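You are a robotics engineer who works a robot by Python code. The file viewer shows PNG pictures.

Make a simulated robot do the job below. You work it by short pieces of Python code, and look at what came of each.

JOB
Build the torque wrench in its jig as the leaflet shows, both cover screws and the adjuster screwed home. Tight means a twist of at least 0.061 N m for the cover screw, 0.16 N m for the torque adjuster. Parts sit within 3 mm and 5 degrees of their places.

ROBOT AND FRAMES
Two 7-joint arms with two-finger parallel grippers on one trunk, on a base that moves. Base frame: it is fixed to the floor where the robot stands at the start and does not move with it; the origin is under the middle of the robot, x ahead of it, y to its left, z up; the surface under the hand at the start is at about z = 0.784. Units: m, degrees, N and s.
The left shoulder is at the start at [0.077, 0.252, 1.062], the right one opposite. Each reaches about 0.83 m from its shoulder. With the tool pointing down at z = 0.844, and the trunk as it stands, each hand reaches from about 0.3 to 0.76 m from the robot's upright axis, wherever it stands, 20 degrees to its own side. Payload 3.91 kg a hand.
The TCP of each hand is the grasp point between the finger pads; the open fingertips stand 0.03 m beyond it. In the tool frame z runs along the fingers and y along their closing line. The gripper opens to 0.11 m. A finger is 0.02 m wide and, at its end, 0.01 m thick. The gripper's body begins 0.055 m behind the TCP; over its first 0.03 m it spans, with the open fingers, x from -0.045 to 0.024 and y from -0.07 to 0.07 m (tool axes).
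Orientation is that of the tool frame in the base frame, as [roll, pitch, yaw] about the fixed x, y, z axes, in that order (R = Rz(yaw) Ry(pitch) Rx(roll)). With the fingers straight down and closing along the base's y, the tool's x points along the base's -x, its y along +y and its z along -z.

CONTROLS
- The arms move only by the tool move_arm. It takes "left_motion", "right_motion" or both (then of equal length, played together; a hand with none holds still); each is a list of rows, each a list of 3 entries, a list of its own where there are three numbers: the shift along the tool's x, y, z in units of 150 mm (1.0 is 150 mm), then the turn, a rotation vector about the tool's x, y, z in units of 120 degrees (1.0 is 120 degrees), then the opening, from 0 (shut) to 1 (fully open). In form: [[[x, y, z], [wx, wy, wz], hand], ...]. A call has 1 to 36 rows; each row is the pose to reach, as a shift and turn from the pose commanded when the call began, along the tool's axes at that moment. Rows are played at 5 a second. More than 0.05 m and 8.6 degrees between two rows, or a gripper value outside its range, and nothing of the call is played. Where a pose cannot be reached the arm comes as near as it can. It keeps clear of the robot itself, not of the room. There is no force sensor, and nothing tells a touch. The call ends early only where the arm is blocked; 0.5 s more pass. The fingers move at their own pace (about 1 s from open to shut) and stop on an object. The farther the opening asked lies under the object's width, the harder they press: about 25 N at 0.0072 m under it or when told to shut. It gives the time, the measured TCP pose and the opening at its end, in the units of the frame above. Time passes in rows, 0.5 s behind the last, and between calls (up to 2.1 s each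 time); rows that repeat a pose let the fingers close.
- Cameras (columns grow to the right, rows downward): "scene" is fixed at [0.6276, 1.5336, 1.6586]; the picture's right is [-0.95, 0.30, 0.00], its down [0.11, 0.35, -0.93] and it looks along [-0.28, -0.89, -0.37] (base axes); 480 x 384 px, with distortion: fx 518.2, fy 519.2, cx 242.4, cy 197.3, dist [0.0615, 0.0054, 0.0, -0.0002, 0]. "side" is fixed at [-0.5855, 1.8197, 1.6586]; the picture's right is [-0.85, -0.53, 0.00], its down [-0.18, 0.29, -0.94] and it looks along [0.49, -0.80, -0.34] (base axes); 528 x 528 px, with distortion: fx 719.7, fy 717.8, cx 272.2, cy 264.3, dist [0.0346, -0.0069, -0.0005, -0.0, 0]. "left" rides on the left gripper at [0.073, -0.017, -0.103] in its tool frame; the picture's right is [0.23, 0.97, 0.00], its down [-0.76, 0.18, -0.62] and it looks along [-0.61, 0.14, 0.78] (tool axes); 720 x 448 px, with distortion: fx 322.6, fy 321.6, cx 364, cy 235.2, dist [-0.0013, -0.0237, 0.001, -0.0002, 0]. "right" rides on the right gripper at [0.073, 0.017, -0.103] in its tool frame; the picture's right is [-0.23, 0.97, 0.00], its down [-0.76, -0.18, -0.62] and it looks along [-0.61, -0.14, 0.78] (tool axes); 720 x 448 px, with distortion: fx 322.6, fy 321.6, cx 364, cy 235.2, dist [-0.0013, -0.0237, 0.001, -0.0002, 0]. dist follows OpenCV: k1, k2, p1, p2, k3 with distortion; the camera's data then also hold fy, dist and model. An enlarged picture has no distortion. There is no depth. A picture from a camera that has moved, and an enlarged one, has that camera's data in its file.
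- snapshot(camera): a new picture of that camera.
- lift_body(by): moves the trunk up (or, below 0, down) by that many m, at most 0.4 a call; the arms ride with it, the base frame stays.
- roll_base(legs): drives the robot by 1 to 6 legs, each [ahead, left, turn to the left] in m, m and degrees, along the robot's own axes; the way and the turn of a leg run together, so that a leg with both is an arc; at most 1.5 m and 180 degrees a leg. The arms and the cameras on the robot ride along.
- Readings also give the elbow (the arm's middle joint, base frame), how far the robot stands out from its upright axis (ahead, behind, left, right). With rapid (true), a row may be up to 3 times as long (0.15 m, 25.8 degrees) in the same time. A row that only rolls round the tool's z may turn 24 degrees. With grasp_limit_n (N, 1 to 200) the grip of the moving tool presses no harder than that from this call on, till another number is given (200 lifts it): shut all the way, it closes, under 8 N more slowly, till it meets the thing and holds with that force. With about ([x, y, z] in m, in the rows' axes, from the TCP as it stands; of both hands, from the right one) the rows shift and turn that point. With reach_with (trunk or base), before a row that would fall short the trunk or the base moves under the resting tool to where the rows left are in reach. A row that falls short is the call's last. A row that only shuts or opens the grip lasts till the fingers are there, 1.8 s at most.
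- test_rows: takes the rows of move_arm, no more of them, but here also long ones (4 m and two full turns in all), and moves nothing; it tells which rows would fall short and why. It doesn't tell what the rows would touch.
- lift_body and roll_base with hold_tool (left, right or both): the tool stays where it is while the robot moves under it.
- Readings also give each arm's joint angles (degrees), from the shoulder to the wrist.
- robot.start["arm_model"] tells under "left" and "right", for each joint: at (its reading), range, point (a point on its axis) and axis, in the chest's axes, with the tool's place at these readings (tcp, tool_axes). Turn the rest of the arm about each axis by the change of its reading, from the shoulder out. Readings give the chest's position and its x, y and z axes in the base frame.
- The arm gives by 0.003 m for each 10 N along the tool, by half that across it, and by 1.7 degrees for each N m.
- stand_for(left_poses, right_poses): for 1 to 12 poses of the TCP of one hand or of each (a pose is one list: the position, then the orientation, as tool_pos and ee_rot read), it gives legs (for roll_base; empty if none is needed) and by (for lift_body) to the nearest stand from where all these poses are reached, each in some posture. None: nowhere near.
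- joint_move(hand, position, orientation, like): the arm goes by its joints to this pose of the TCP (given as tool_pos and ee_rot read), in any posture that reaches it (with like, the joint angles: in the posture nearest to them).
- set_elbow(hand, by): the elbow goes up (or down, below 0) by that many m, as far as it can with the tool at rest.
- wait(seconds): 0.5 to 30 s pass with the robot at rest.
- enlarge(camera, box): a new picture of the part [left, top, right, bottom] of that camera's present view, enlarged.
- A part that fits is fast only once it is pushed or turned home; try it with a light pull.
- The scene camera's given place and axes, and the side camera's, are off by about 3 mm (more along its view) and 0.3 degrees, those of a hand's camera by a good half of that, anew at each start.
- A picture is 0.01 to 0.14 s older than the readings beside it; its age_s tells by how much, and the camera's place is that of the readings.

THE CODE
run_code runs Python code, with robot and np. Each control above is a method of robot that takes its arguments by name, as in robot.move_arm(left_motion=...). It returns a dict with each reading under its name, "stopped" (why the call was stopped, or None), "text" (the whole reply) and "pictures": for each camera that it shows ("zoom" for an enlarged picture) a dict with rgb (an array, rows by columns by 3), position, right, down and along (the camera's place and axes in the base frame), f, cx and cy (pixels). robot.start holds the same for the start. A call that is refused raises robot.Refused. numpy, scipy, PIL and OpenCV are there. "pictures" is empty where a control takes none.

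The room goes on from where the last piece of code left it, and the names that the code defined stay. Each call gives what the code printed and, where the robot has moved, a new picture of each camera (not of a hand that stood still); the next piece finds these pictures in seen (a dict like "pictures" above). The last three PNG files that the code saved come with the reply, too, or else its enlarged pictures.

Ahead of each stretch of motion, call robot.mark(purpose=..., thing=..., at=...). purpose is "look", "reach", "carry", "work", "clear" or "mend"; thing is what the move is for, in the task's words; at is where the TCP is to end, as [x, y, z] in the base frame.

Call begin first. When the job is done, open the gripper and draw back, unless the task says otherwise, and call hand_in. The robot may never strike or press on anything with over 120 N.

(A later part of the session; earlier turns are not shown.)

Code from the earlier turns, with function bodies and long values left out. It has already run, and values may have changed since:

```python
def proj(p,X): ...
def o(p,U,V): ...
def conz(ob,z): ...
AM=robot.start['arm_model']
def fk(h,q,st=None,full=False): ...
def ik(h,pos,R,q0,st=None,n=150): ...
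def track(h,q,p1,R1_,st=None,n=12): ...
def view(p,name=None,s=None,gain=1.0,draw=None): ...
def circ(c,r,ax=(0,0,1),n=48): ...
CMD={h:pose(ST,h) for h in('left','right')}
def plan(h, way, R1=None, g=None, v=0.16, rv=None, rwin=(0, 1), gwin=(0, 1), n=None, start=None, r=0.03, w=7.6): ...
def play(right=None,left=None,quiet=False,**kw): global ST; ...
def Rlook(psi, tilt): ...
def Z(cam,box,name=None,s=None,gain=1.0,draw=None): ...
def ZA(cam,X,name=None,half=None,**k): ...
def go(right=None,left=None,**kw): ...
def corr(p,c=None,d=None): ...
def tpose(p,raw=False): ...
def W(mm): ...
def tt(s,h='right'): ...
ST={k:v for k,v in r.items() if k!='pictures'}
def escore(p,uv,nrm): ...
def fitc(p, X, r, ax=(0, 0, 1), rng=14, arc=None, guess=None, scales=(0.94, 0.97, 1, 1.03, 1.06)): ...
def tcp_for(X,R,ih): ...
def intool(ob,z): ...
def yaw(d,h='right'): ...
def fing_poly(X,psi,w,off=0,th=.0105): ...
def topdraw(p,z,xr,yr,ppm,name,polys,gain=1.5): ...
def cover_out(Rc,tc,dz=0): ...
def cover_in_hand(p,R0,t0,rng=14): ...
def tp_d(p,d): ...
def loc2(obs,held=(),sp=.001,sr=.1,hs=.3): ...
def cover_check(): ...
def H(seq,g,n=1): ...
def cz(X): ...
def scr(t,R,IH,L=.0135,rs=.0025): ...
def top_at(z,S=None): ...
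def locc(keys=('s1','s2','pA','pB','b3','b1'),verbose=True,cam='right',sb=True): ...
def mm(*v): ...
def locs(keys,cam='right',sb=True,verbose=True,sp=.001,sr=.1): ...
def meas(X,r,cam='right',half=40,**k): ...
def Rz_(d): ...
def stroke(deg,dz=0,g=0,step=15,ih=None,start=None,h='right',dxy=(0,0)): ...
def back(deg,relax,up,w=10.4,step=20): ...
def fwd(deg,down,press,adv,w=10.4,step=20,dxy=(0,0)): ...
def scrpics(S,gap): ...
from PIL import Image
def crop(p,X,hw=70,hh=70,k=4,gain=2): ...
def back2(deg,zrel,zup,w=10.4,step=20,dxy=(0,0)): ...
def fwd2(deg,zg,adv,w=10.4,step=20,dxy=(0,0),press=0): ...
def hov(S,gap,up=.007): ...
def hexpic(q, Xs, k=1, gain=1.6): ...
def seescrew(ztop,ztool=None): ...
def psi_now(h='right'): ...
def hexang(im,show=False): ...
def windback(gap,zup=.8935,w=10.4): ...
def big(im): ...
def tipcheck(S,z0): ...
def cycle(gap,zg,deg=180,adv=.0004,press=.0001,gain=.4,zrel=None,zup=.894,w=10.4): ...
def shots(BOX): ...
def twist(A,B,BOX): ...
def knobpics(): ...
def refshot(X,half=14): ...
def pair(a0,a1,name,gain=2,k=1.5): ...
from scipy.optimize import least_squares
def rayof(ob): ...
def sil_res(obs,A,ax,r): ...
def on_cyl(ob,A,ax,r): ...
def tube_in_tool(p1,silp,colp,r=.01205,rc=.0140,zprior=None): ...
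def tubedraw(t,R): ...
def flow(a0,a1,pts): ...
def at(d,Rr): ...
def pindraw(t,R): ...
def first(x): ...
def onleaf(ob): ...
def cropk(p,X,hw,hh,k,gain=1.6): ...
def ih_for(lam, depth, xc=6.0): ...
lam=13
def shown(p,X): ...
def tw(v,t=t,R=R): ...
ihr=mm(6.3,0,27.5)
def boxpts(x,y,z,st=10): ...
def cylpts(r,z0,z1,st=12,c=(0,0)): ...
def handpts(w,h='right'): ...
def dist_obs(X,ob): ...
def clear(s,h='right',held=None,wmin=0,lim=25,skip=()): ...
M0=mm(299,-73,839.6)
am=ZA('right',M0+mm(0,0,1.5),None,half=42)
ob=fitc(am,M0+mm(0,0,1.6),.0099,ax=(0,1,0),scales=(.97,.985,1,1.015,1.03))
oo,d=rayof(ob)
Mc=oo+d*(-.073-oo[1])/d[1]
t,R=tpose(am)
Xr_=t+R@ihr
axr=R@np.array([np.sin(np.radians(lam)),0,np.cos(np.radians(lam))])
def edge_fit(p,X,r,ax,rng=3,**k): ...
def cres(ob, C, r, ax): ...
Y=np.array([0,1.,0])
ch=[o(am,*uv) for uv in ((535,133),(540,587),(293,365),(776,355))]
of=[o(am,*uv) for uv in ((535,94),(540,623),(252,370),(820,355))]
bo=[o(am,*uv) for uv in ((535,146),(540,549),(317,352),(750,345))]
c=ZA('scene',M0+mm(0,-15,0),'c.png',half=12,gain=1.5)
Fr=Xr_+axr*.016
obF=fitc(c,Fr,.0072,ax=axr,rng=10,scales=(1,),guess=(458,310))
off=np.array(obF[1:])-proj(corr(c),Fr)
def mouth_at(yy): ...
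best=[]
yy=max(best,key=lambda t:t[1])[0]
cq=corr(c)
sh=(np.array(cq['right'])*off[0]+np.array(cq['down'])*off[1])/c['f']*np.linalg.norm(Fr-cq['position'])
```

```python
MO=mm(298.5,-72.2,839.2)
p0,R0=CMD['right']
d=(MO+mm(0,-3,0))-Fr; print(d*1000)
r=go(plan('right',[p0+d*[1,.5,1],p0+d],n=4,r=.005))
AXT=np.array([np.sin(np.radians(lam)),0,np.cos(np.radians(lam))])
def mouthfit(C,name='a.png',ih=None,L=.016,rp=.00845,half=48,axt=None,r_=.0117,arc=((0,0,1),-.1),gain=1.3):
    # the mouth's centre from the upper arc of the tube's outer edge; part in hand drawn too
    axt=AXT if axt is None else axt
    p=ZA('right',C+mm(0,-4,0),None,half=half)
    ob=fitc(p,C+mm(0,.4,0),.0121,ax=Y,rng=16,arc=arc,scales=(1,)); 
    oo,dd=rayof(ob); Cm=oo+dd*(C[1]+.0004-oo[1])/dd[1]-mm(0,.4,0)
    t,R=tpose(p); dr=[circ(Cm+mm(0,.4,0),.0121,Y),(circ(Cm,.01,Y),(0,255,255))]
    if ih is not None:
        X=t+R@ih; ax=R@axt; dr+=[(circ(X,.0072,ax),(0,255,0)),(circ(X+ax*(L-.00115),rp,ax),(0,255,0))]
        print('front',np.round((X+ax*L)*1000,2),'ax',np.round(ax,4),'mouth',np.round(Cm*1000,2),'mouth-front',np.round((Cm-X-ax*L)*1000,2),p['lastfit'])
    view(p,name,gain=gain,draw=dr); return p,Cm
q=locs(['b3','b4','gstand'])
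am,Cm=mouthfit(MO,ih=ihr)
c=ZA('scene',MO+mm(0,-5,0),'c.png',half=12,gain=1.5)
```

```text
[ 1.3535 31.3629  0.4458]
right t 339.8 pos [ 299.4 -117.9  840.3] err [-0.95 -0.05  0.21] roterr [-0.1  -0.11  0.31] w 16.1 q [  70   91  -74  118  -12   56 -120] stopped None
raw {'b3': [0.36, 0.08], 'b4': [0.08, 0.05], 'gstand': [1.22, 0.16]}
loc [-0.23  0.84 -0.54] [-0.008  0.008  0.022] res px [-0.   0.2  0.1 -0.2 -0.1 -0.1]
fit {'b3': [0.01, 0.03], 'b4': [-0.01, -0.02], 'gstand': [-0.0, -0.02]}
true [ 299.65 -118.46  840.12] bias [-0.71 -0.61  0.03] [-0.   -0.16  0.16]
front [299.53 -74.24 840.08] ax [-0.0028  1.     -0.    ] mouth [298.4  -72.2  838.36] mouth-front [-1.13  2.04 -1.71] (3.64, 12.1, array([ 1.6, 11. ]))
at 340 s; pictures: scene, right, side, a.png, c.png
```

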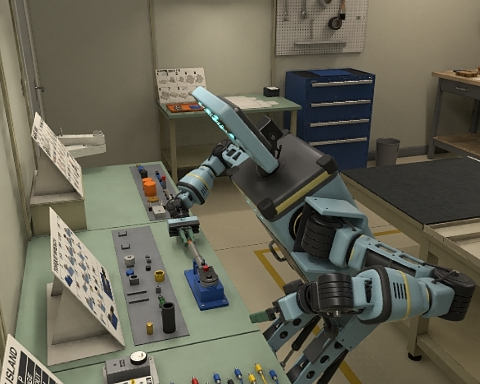

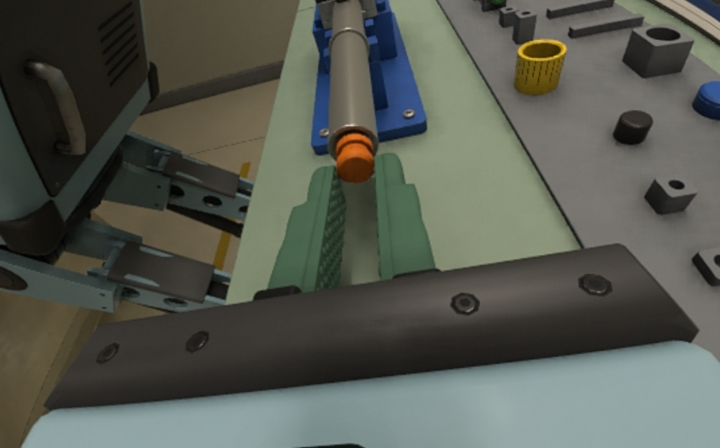

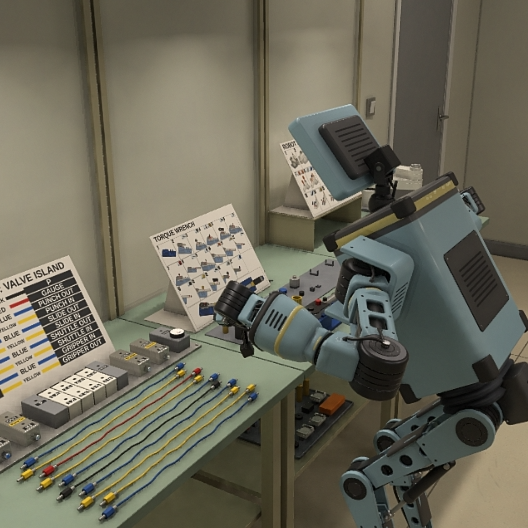

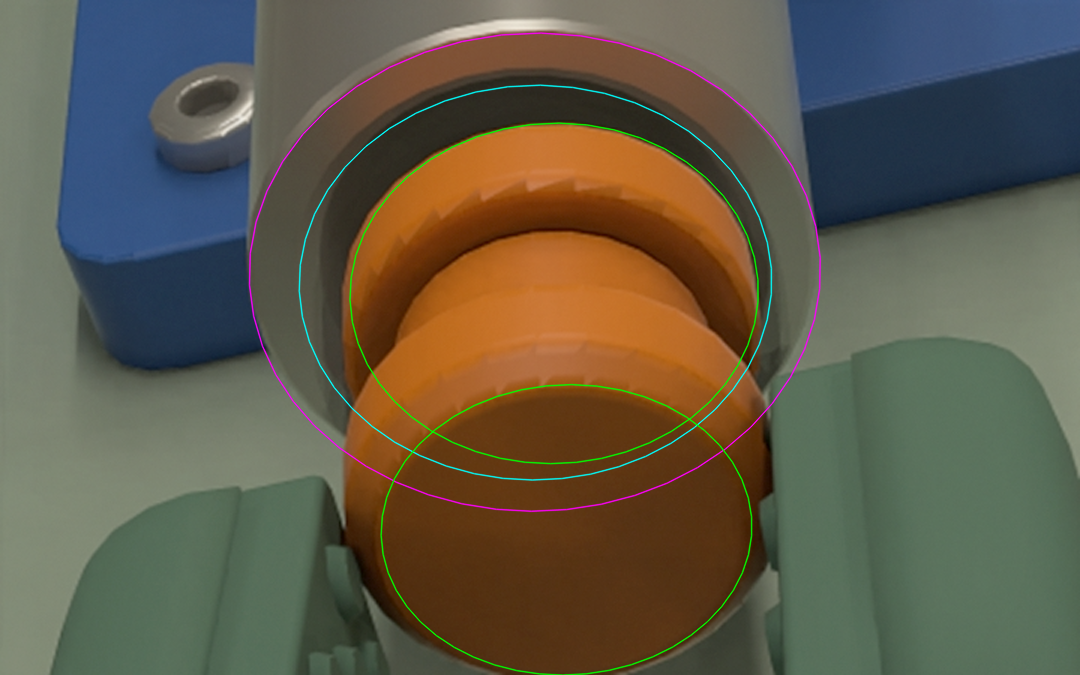

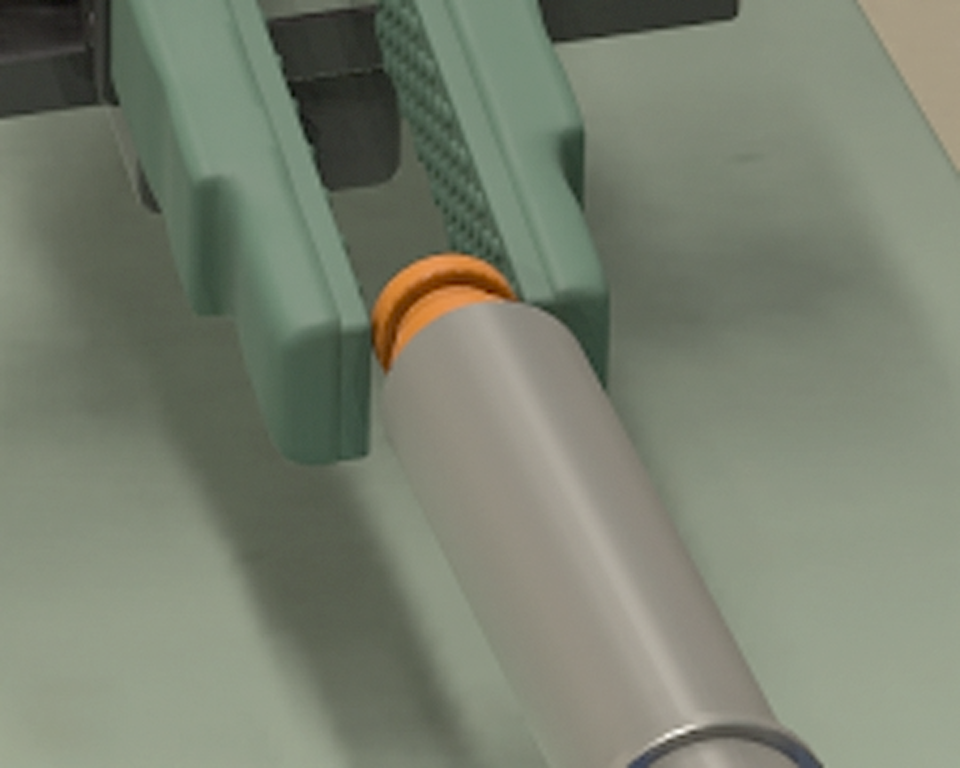

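```python
p0,R0=CMD['right']
p1=p0+mm(-1.0,0,-.85)
r=go([(p1+mm(0,.8,0),R0,0),(p1+mm(0,3,0),R0,0),(p1+mm(0,6,0),R0,0),(p1+mm(0,9.5,0),R0,0)])
def mouthfit(C,name='a.png',ih=None,L=.016,rp=.00845,half=48,axt=None,arc=((0,0,1),-.1),gain=1.3,rr=.0072):
    axt=AXT if axt is None else axt
    p=ZA('right',C+mm(0,-4,0),None,half=half)
    q=corr(p); best=None; S=[]
    for r_,dy in ((.0121,.0004),(.01172,0),(.01,0)):
        pts=circ(C+[0,dy,0],r_,Y,72)[:-1]; k=((pts-C)/r_)@np.array(arc[0],float)>arc[1]
        uv=proj(q,pts); tg=np.roll(uv,-1,0)-np.roll(uv,1,0); n=np.c_[tg[:,1],-tg[:,0]]; n/=np.linalg.norm(n,axis=1)[:,None]; S.append((uv[k],n[k]))
    uv=np.vstack([a for a,_ in S]); n=np.vstack([b for _,b in S]); d0=np.zeros(2)
    for R_,st_ in ((30,1.),(1.,.125)):
        g=np.arange(-R_,R_+.01,st_);D=np.stack(np.meshgrid(g,g),-1).reshape(-1,2)+d0
        sc=escore(p,uv[None]+D[:,None],n[None]);d0=D[sc.argmax()]
    oo,dd=rayof((p,*(proj(q,C)+d0))); Cm=oo+dd*(C[1]-oo[1])/dd[1]
    t,R=tpose(p); dr=[circ(Cm+mm(0,.4,0),.0121,Y),(circ(Cm,.01,Y),(0,255,255))]
    if ih is not None:
        X=t+R@ih; ax=R@axt; dr+=[(circ(X,rr,ax),(0,255,0)),(circ(X+ax*(L-.00115),rp,ax),(0,255,0))]
        print('rear',np.round(X*1000,2),'ax',np.round(ax,4),'mouth-rear',np.round((Cm-X)*1000,2),'mouth-front',np.round((Cm-X-ax*L)*1000,2))
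    print('mouth',np.round(Cm*1000,2),round(float(sc.max()),2))
    view(p,name,gain=gain,draw=dr); return p,Cm
q=locs(['b3','b4','gstand'])
am,Cm=mouthfit(MO,ih=ihr)
```

```text
right t 341.0 pos [ 300.5 -110.   839. ] err [ 1.15 -1.65 -0.24] roterr [-0.1  -0.11  0.21] w 16.1 q [  70   91  -74  119  -13   55 -119] stopped None
raw {'b3': [0.82, 0.38], 'b4': [0.6, 0.41], 'gstand': [1.14, 0.22]}
loc [-0.75  0.16 -0.34] [-0.005 -0.028  0.013] res px [-0.3  0.2  0.2 -0.1  0.  -0.1]
fit {'b3': [0.03, 0.02], 'b4': [-0.02, -0.01], 'gstand': [-0.01, -0.02]}
true [ 299.   -109.54  838.84] bias [-0.35 -1.19 -0.4 ] [-0.13 -0.14  0.1 ]
rear [298.95 -81.33 838.73] ax [-0.0018  1.     -0.0023] mouth-rear [-0.51  9.13  0.71] mouth-front [-0.48 -6.87  0.75]
mouth [298.44 -72.2  839.44] 3.33
at 341 s; pictures: scene, right, side, a.png
```

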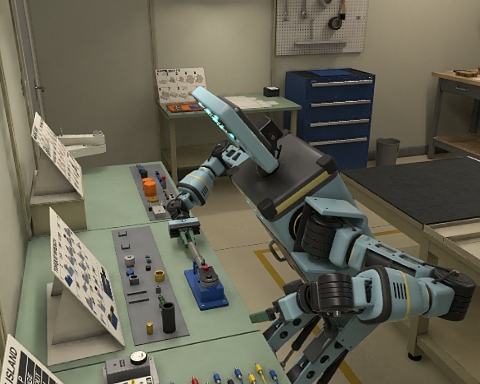

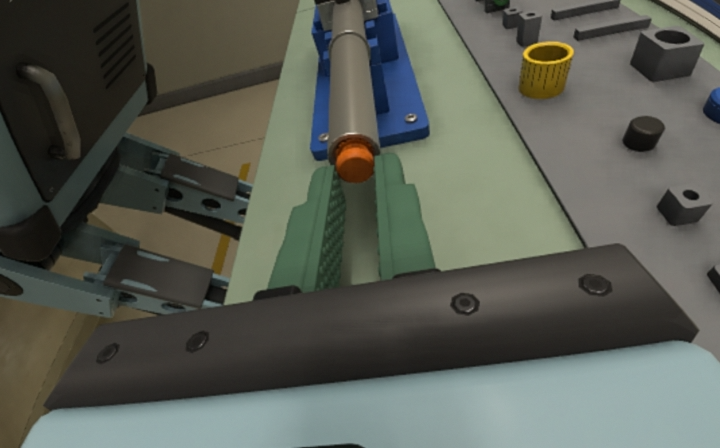

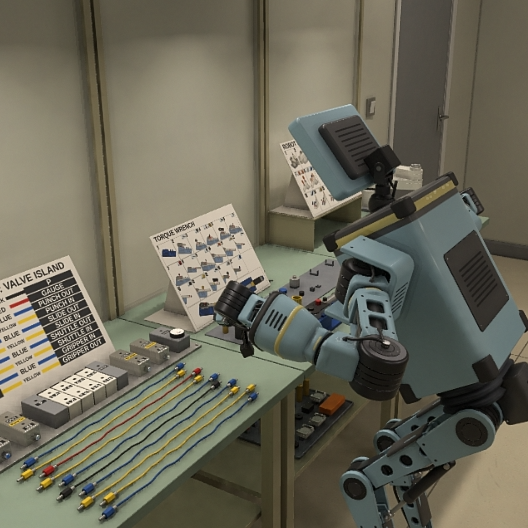

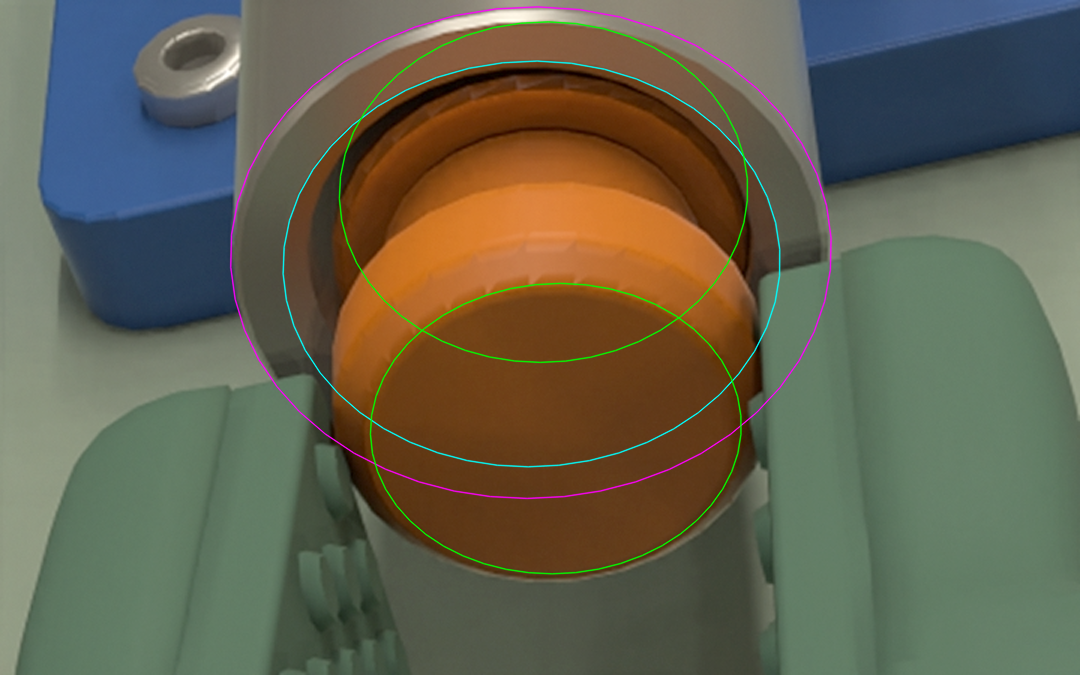

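```python
p0,R0=CMD['right']
p1=p0+mm(-.4,0,.6)
r=go([(p1+mm(0,2,0),R0,0),(p1+mm(0,5,0),R0,0),(p1+mm(0,7.2,0),R0,0)])
q=locs(['b3','b4','gstand'])
am,Cm=mouthfit(MO,ih=ihr)
c=ZA('scene',MO+mm(0,-5,0),'c.png',half=12,gain=1.5)
```

```text
right t 341.8 pos [ 299.4 -103.9  840.1] err [ 0.45 -2.75  0.26] roterr [-0.1  -0.09  0.21] w 16.1 q [  70   90  -73  120  -13   53 -118] stopped None
raw {'b3': [0.01, 1.56], 'b4': [-0.06, 1.53], 'gstand': [-0.32, 1.38]}
loc [-0.13 -1.52 -0.  ] [-0.004 -0.051 -0.051] res px [-0.4  0.3  0.2 -0.2  0.2 -0.1]
fit {'b3': [0.04, 0.04], 'b4': [-0.02, -0.02], 'gstand': [-0.02, -0.01]}
true [ 298.78 -104.38  839.47] bias [-0.18 -3.23 -0.37] [ 0.01 -0.19  0.03]
rear [298.76 -76.17 839.43] ax [-0.0006  1.      0.0001] mouth-rear [-0.14  3.97 -0.38] mouth-front [ -0.13 -12.03  -0.38]
mouth [298.62 -72.2  839.05] 3.07
at 342 s; pictures: scene, right, side, a.png, c.png
```

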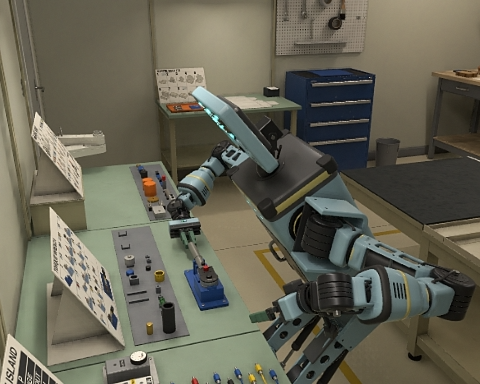

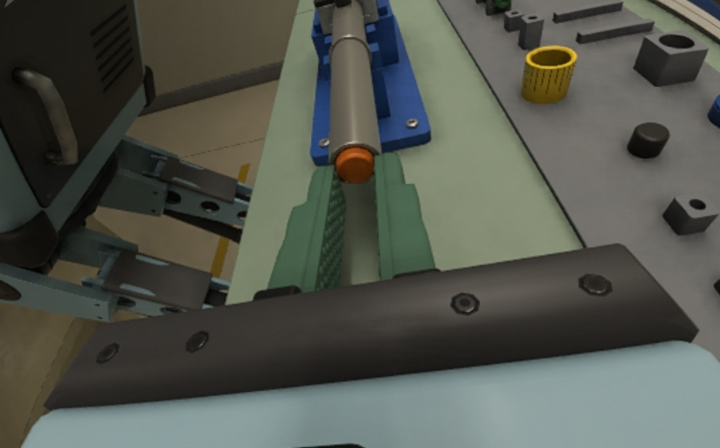

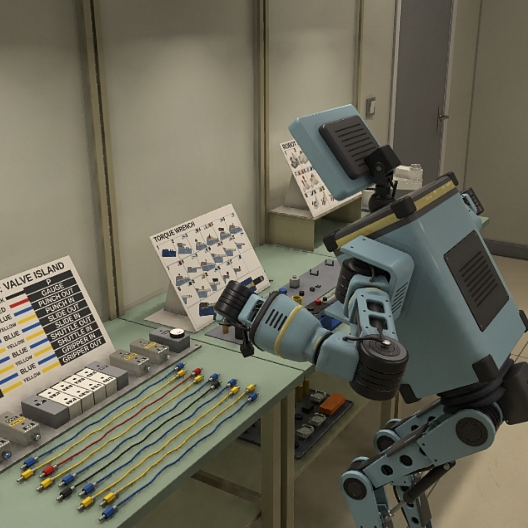

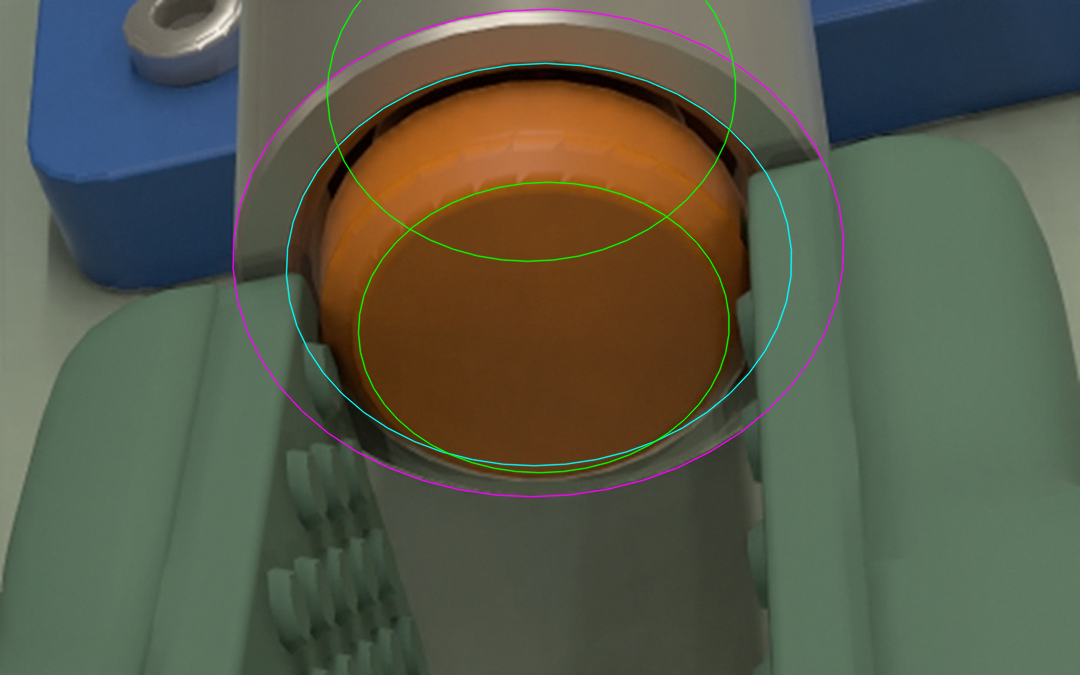

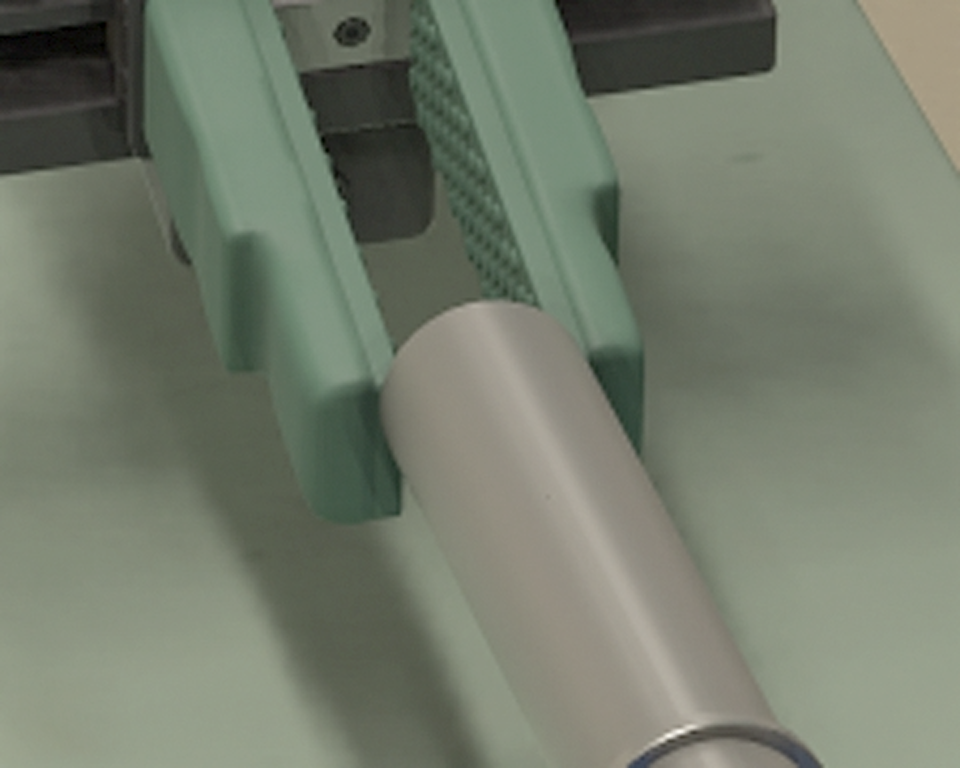

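```python
p0,R0=CMD['right']; PFACE=p0+mm(0,-2,0)
robot.mark(purpose='work',thing='roller',at=[float(v) for v in PFACE+mm(0,0,-2.5)])
p1=p0+mm(0,-1.5,0)
r=play([(p1,R0,0),(p1,R0,W(20.5)),(p1+mm(0,-3,0),R0,W(20.5)),(p1+mm(0,-7.5,-2.5),R0,W(20.5))])
am,Cm=mouthfit(MO)
```

```text
right t 343.1 pos [ 297.3 -110.8  838.2] err [-1.65 -0.65  0.86] roterr [-0.1  -0.14  0.12] w 20.3 q [  69   91  -74  119  -13   55 -120] stopped None
mouth [298.21 -72.2  840.32] 2.41
at 343 s; pictures: scene, right, side, a.png
```

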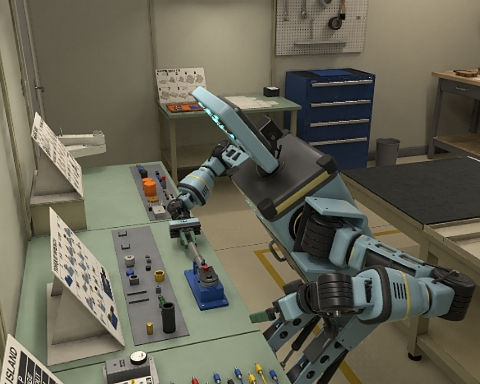

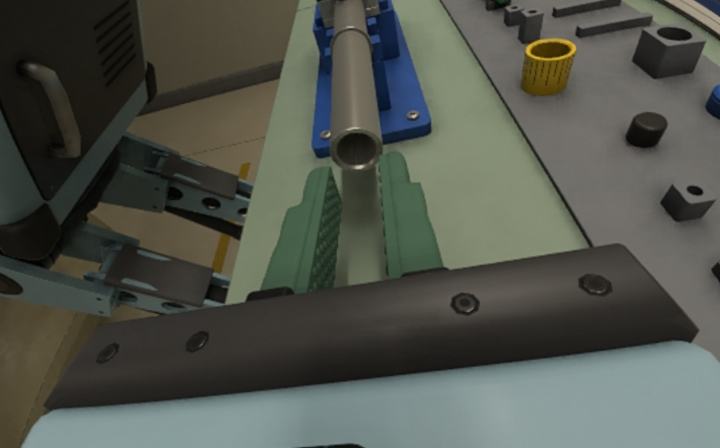

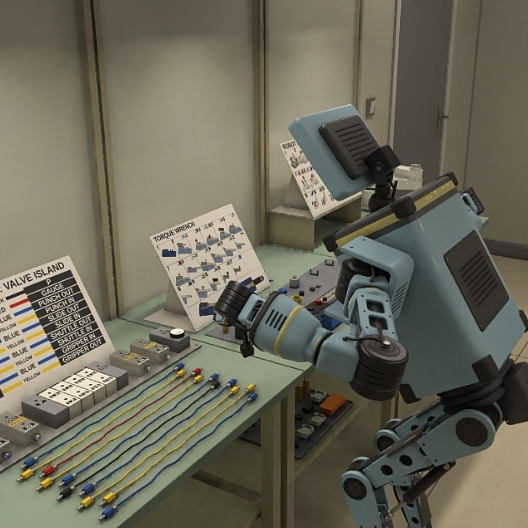

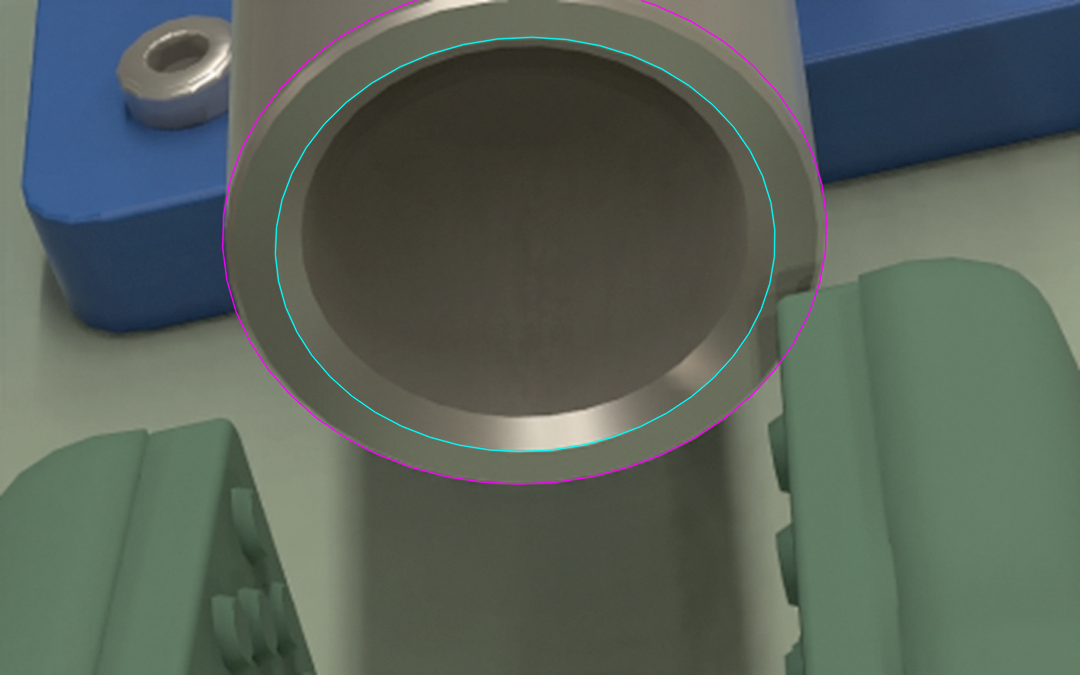

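```python
a=ZA('scene',mm(300,-80,790),'a.png',half=50,gain=1.5)
s=robot.snapshot(camera='scene'); p=s['pictures']['scene']; Image.fromarray(p['rgb']).resize((1440,1152),Image.BICUBIC).save('b.png')
s=robot.snapshot(camera='right'); p=s['pictures']['right']; Image.fromarray(np.clip(p['rgb']*1.4,0,255).astype(np.uint8)).resize((1440,896),Image.BICUBIC).save('c.png')
```

```text
at 343 s; pictures: a.png, b.png, c.png
```

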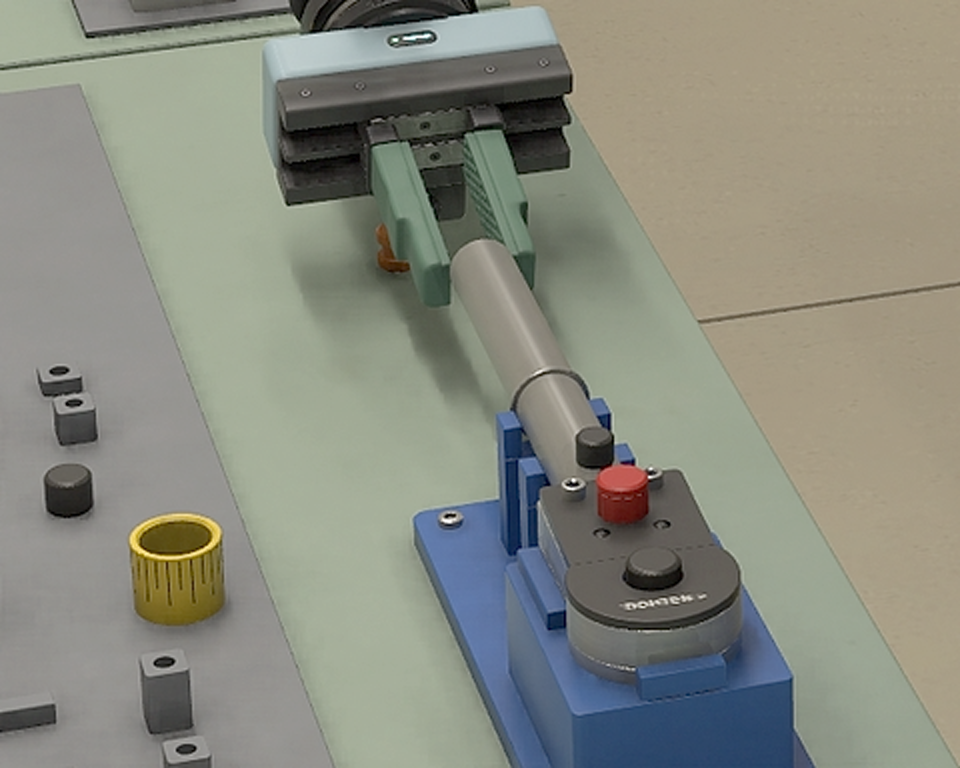

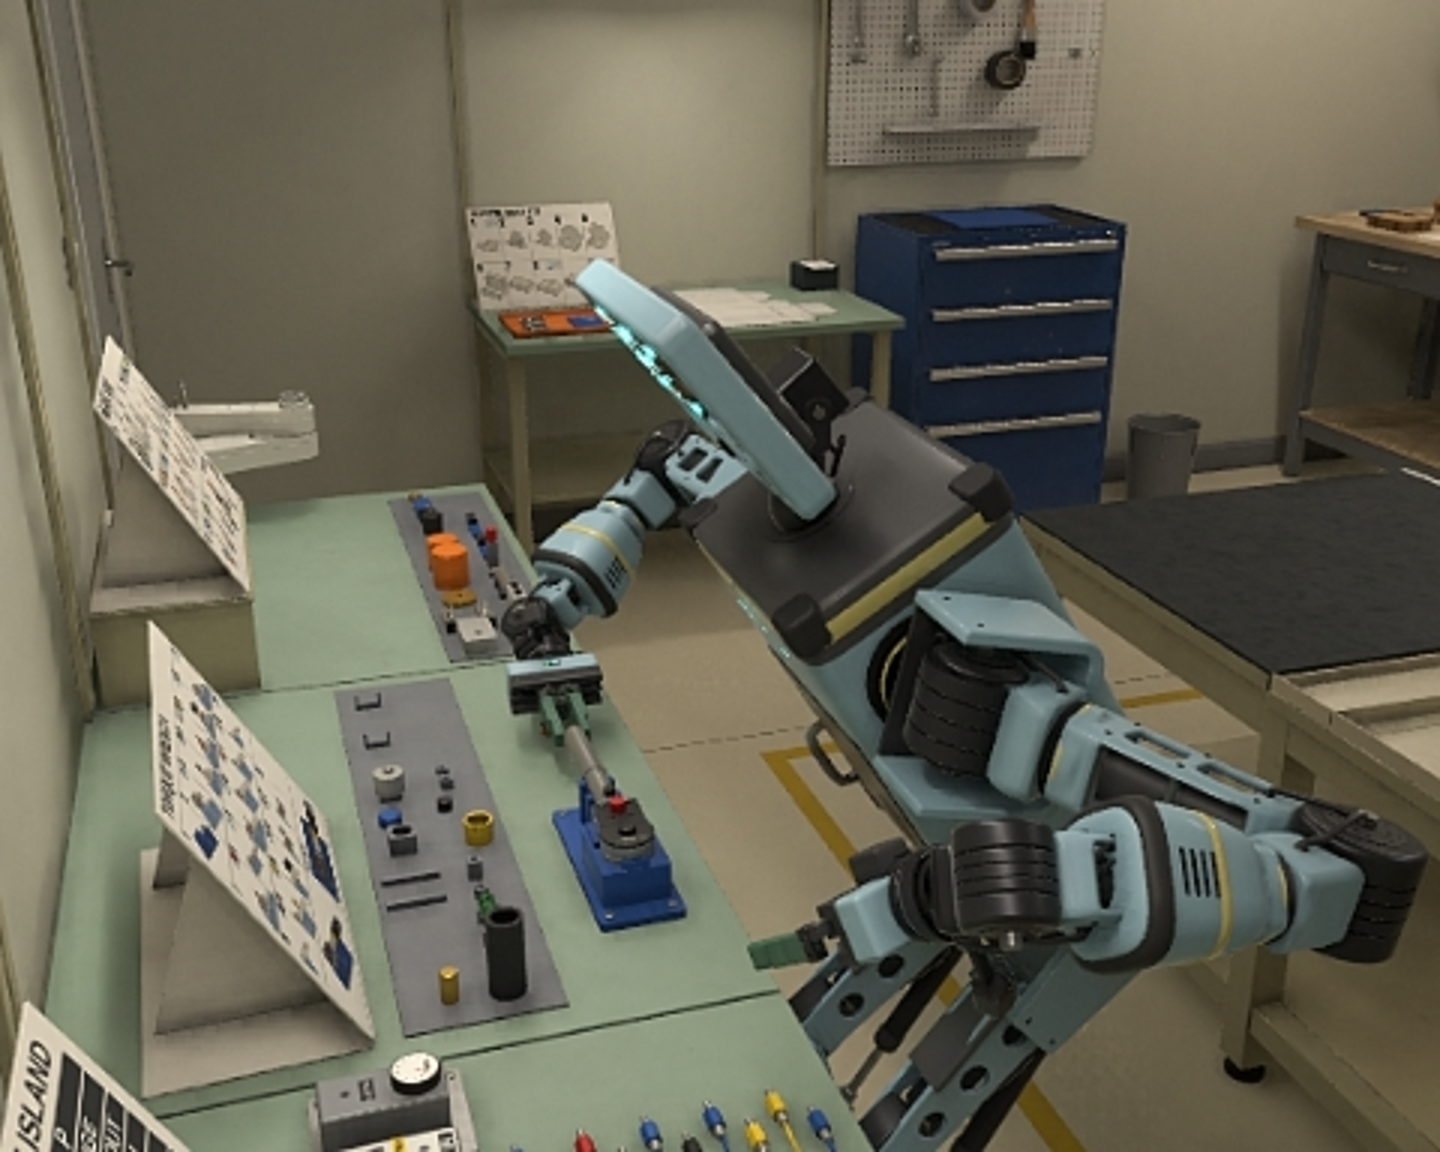

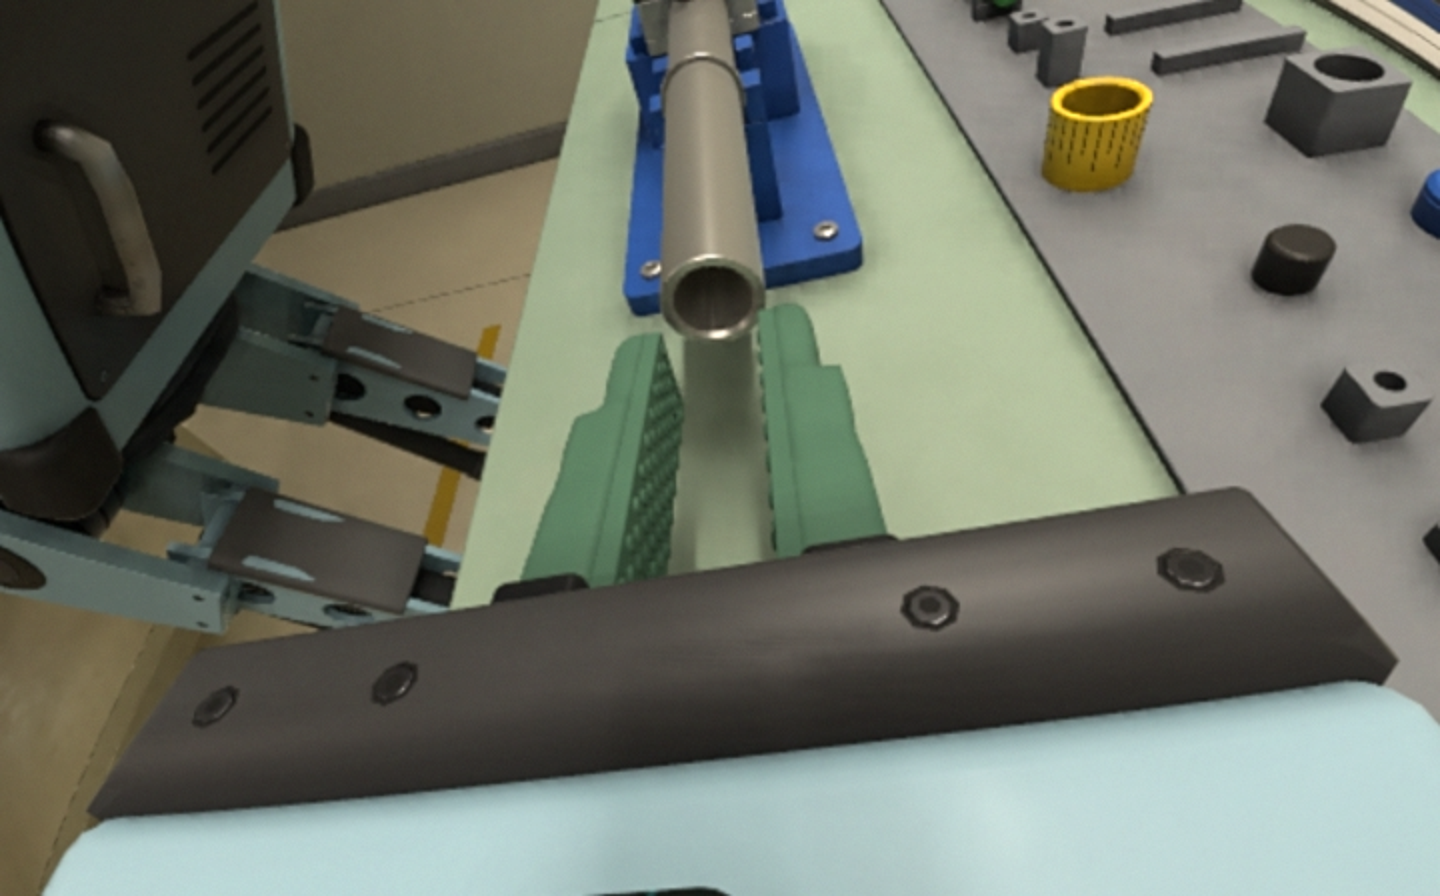

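```python
X=conz(o(a,400,250),.790); print(X*1000)
b=ZA('scene',X,'b.png',half=12,gain=2)
s=robot.snapshot(camera='left'); p=s['pictures']['left']
c=ZA('left',X,'c.png',half=45,gain=1.6)
d=ZA('side',X,'a.png',half=30,gain=1.6)
```

```text
[ 305.2033 -194.5655  790.    ]
at 343 s; pictures: b.png, c.png, a.png
```

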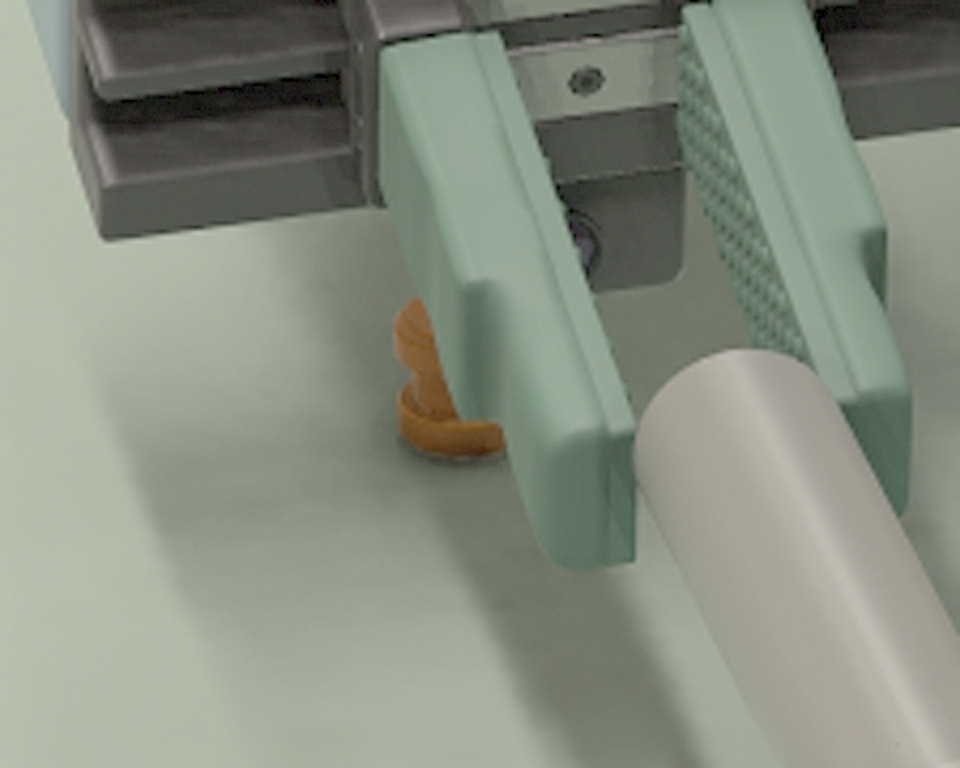

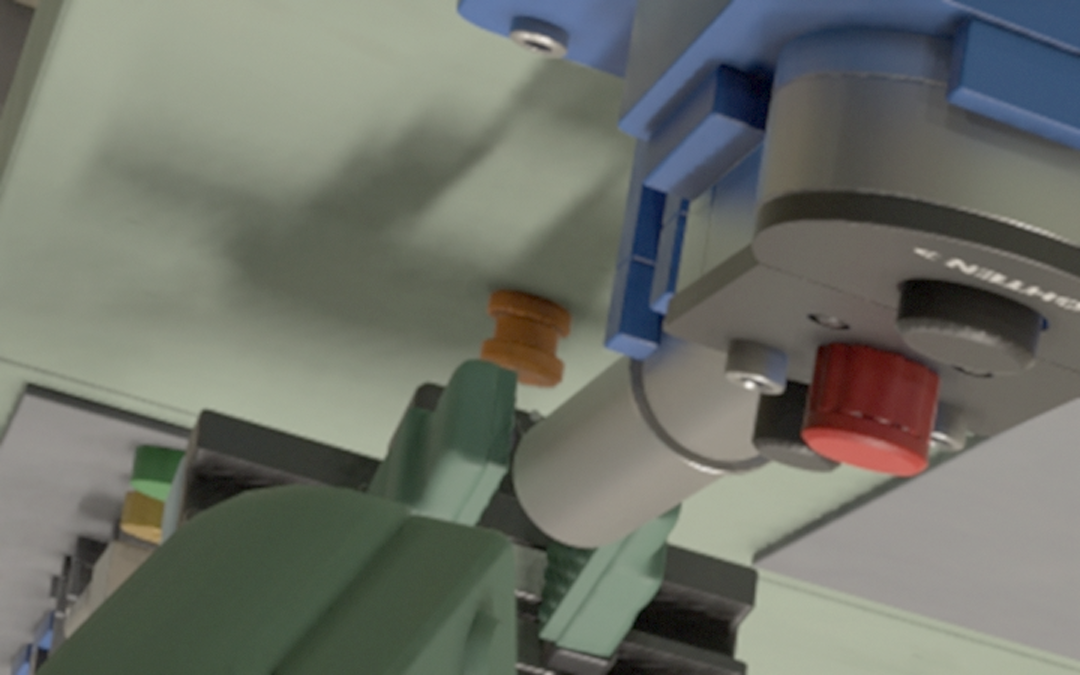

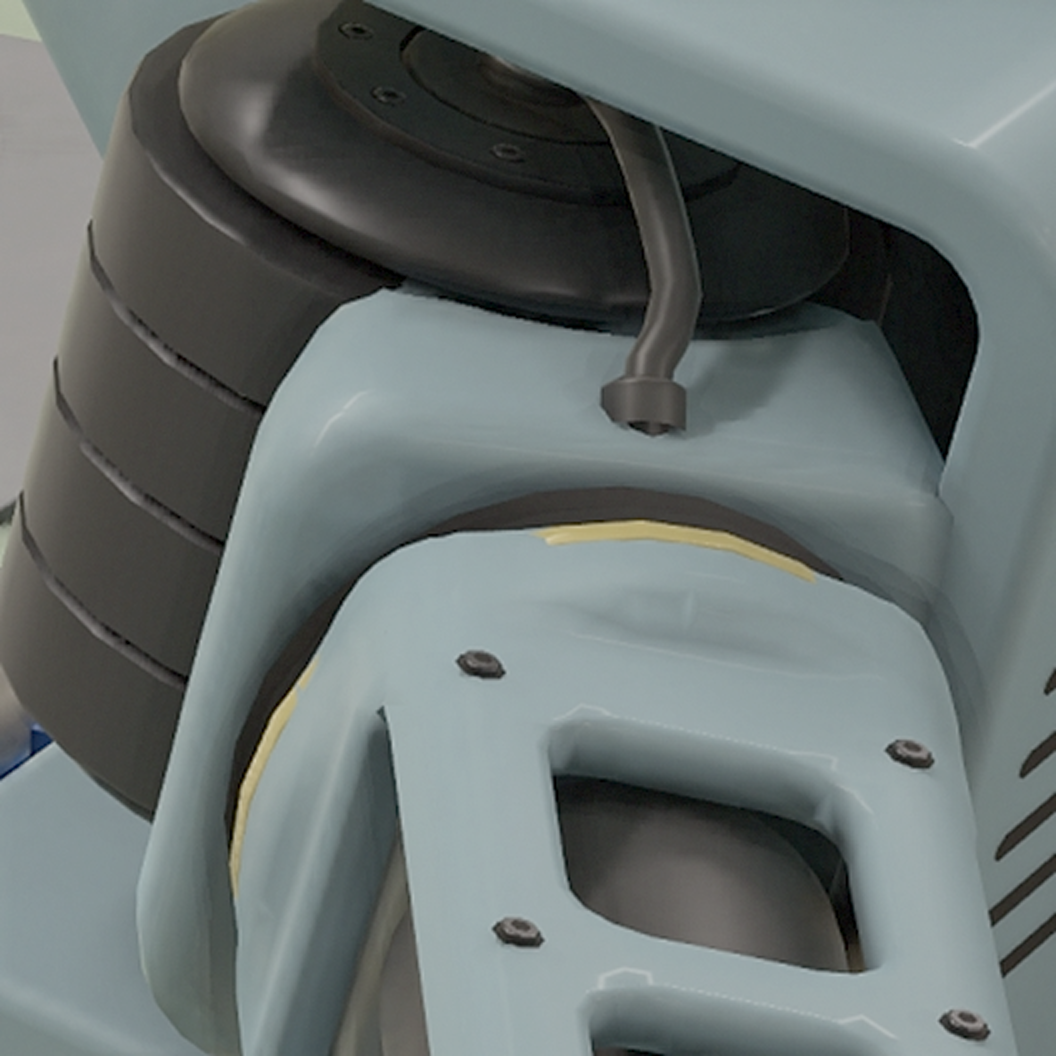

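```python
Xf=conz(o(b,462,432),.7829); print('roller foot',Xf*1000)
print(AM['left']['range'])
ql=np.array(ST['left_joint angles'])
print(CMD['left'][0],ST['left_tool_pos'])
for psi in (90,):
  for lean in (0,-8):
    RL=Rlook(psi,lean)
    tgt=mm(298.5+20,-90,836)-RL@mm(0,0,30.5)
    q1,e1=track('left',ql,mm(310,250,985),RL,n=24); q2,e2=track('left',q1,tgt+mm(0,0,50),RL,n=24); q3,e3=track('left',q2,tgt,RL)
    print(psi,lean,np.round(q1),e1,np.round(q3),round(e3,4))
    s=plan('left',[mm(310,250,985),tgt+mm(0,0,60),tgt],RL,g=W(30),rwin=(0,.7),gwin=(0,.6))
    print(len(s),tt(s,'left'))
    print(np.round(np.array(fk('left',q3,None,True)[2]),3))
```

```text
roller foot [ 306.2575 -196.2177  782.9   ]
[[-66.0, 170.0], [-23.0, 147.0], [-147.0, 147.0], [2.0, 144.0], [-164.0, 164.0], [-115.0, 115.0], [-172.0, 172.0]]
[0.2427 0.5921 0.99  ] [0.2378, 0.5892, 0.9907]
90 0 [138.  29. -83. 128. 110. -92.  11.] 2.542139199543169e-06 [118. -23. -88.  74.  85. -87.  11.] 0.0399
26  row 5, 6, 7, 8, 9, 10, 11, 12, 13, 14, 15, 16, 17, 18, 19, 20, 21, 22, 23, 24, 25, 26 (row 5: joint 4 at its end (1 is at the shoulder); short
[[ 0.046  0.353  1.063]
 [ 0.046  0.423  1.063]
 [ 0.138  0.384  1.057]
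 [ 0.341  0.265  1.045]
 [ 0.358  0.164  1.047]
 [ 0.333 -0.043  1.055]
 [ 0.333 -0.048  1.   ]]
90 -8 [139.  24. -85. 125. 111. -99.  12.] 2.4522610977914286e-06 [126. -23. -95.  75.  96. -83.  10.] 0.0598
26  row 5, 6, 7, 8, 9, 10, 11, 12, 13, 14, 15, 16, 17, 18, 19, 20, 21, 22, 23, 24, 25, 26 (row 5: joint 4 at its end (1 is at the shoulder); short
[[ 0.046  0.353  1.063]
 [ 0.046  0.423  1.063]
 [ 0.138  0.384  1.069]
 [ 0.341  0.265  1.081]
 [ 0.358  0.164  1.074]
 [ 0.332 -0.042  1.055]
 [ 0.332 -0.044  1.   ]]
at 343 s; pictures: scene, side
```

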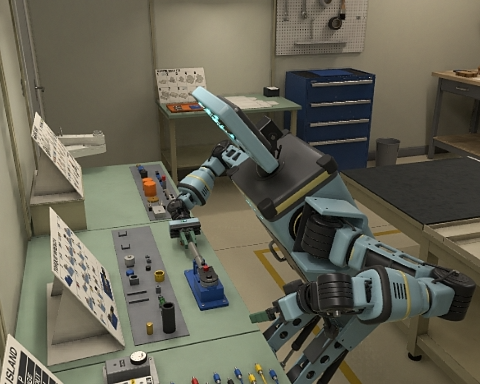

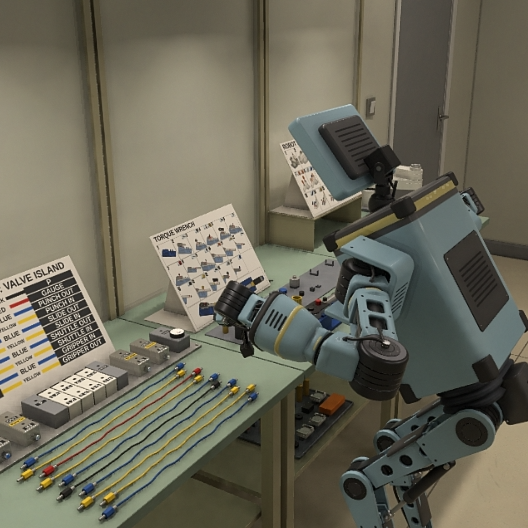

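```python
for lean in (20,24,28):
  for side in (1,-1):
    RL=Rlook(90,lean)
    ihp=mm(10,-side*(15+5.25),30.5)   # pusher's leading corner in the tool frame
    tgt=tcp_for(mm(298.5,-82,840),RL,ihp)
    s=plan('left',[mm(380,470,985),mm(390,200,975),tgt+mm(0,-4,55),tgt],RL,g=W(30),rwin=(0,.55),gwin=(0,.6),r=.08,v=.2)
    qq=ql.copy(); js=[]
    for p,R,g in s:
        qq,e=ik('left',p,R,qq,None,40); js.append(np.r_[qq,e*1000])
    js=np.array(js)
    print(lean,side,np.round(tgt,3),np.round(js[-1]),'max j4',js[:,3].max().round(),'maxerr',js[:,7].max().round(1))
    print(len(s),tt(s,'left'))
```

```text
20 1 [ 0.319 -0.081  0.872] [130. -19. -98.  84.  94. -61.  13.   0.] max j4 130.0 maxerr 0.0
22  row 20, 21, 22 (row 20: the arm would meet the robot's body; short by 0.028 m and 0.0 degrees; no clear posture reaches the last pose from her
20 -1 [ 0.278 -0.081  0.872] [132. -20. -99.  90.  92. -59.  21.   0.] max j4 130.0 maxerr 0.0
22  row 20, 21, 22 (row 20: the arm would meet the robot's body; short by 0.038 m and 0.0 degrees; no clear posture reaches the last pose from her
24 1 [ 0.319 -0.079  0.872] [130. -16. -99.  87.  92. -56.  15.   0.] max j4 129.0 maxerr 0.0
22  row 20 (row 20: the arm would meet the robot's body; short by 0.009 m and 0.0 degrees; another posture of the arm reaches the last pose; with 
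24 -1 [ 0.278 -0.079  0.872] [ 132.  -18. -100.   93.   89.  -55.   23.    0.] max j4 129.0 maxerr 0.0
22  row 20, 21, 22 (row 20: the arm would meet the robot's body; short by 0.019 m and 0.0 degrees; the last pose is in reach with the trunk moved 
28 1 [ 0.319 -0.077  0.872] [ 130.  -14. -100.   91.   89.  -51.   17.    0.] max j4 129.0 maxerr 0.0
22 OK
28 -1 [ 0.278 -0.077  0.872] [ 132.  -16. -101.   96.   86.  -50.   26.    0.] max j4 129.0 maxerr 0.0
22 OK
at 343 s; pictures: scene, side
```

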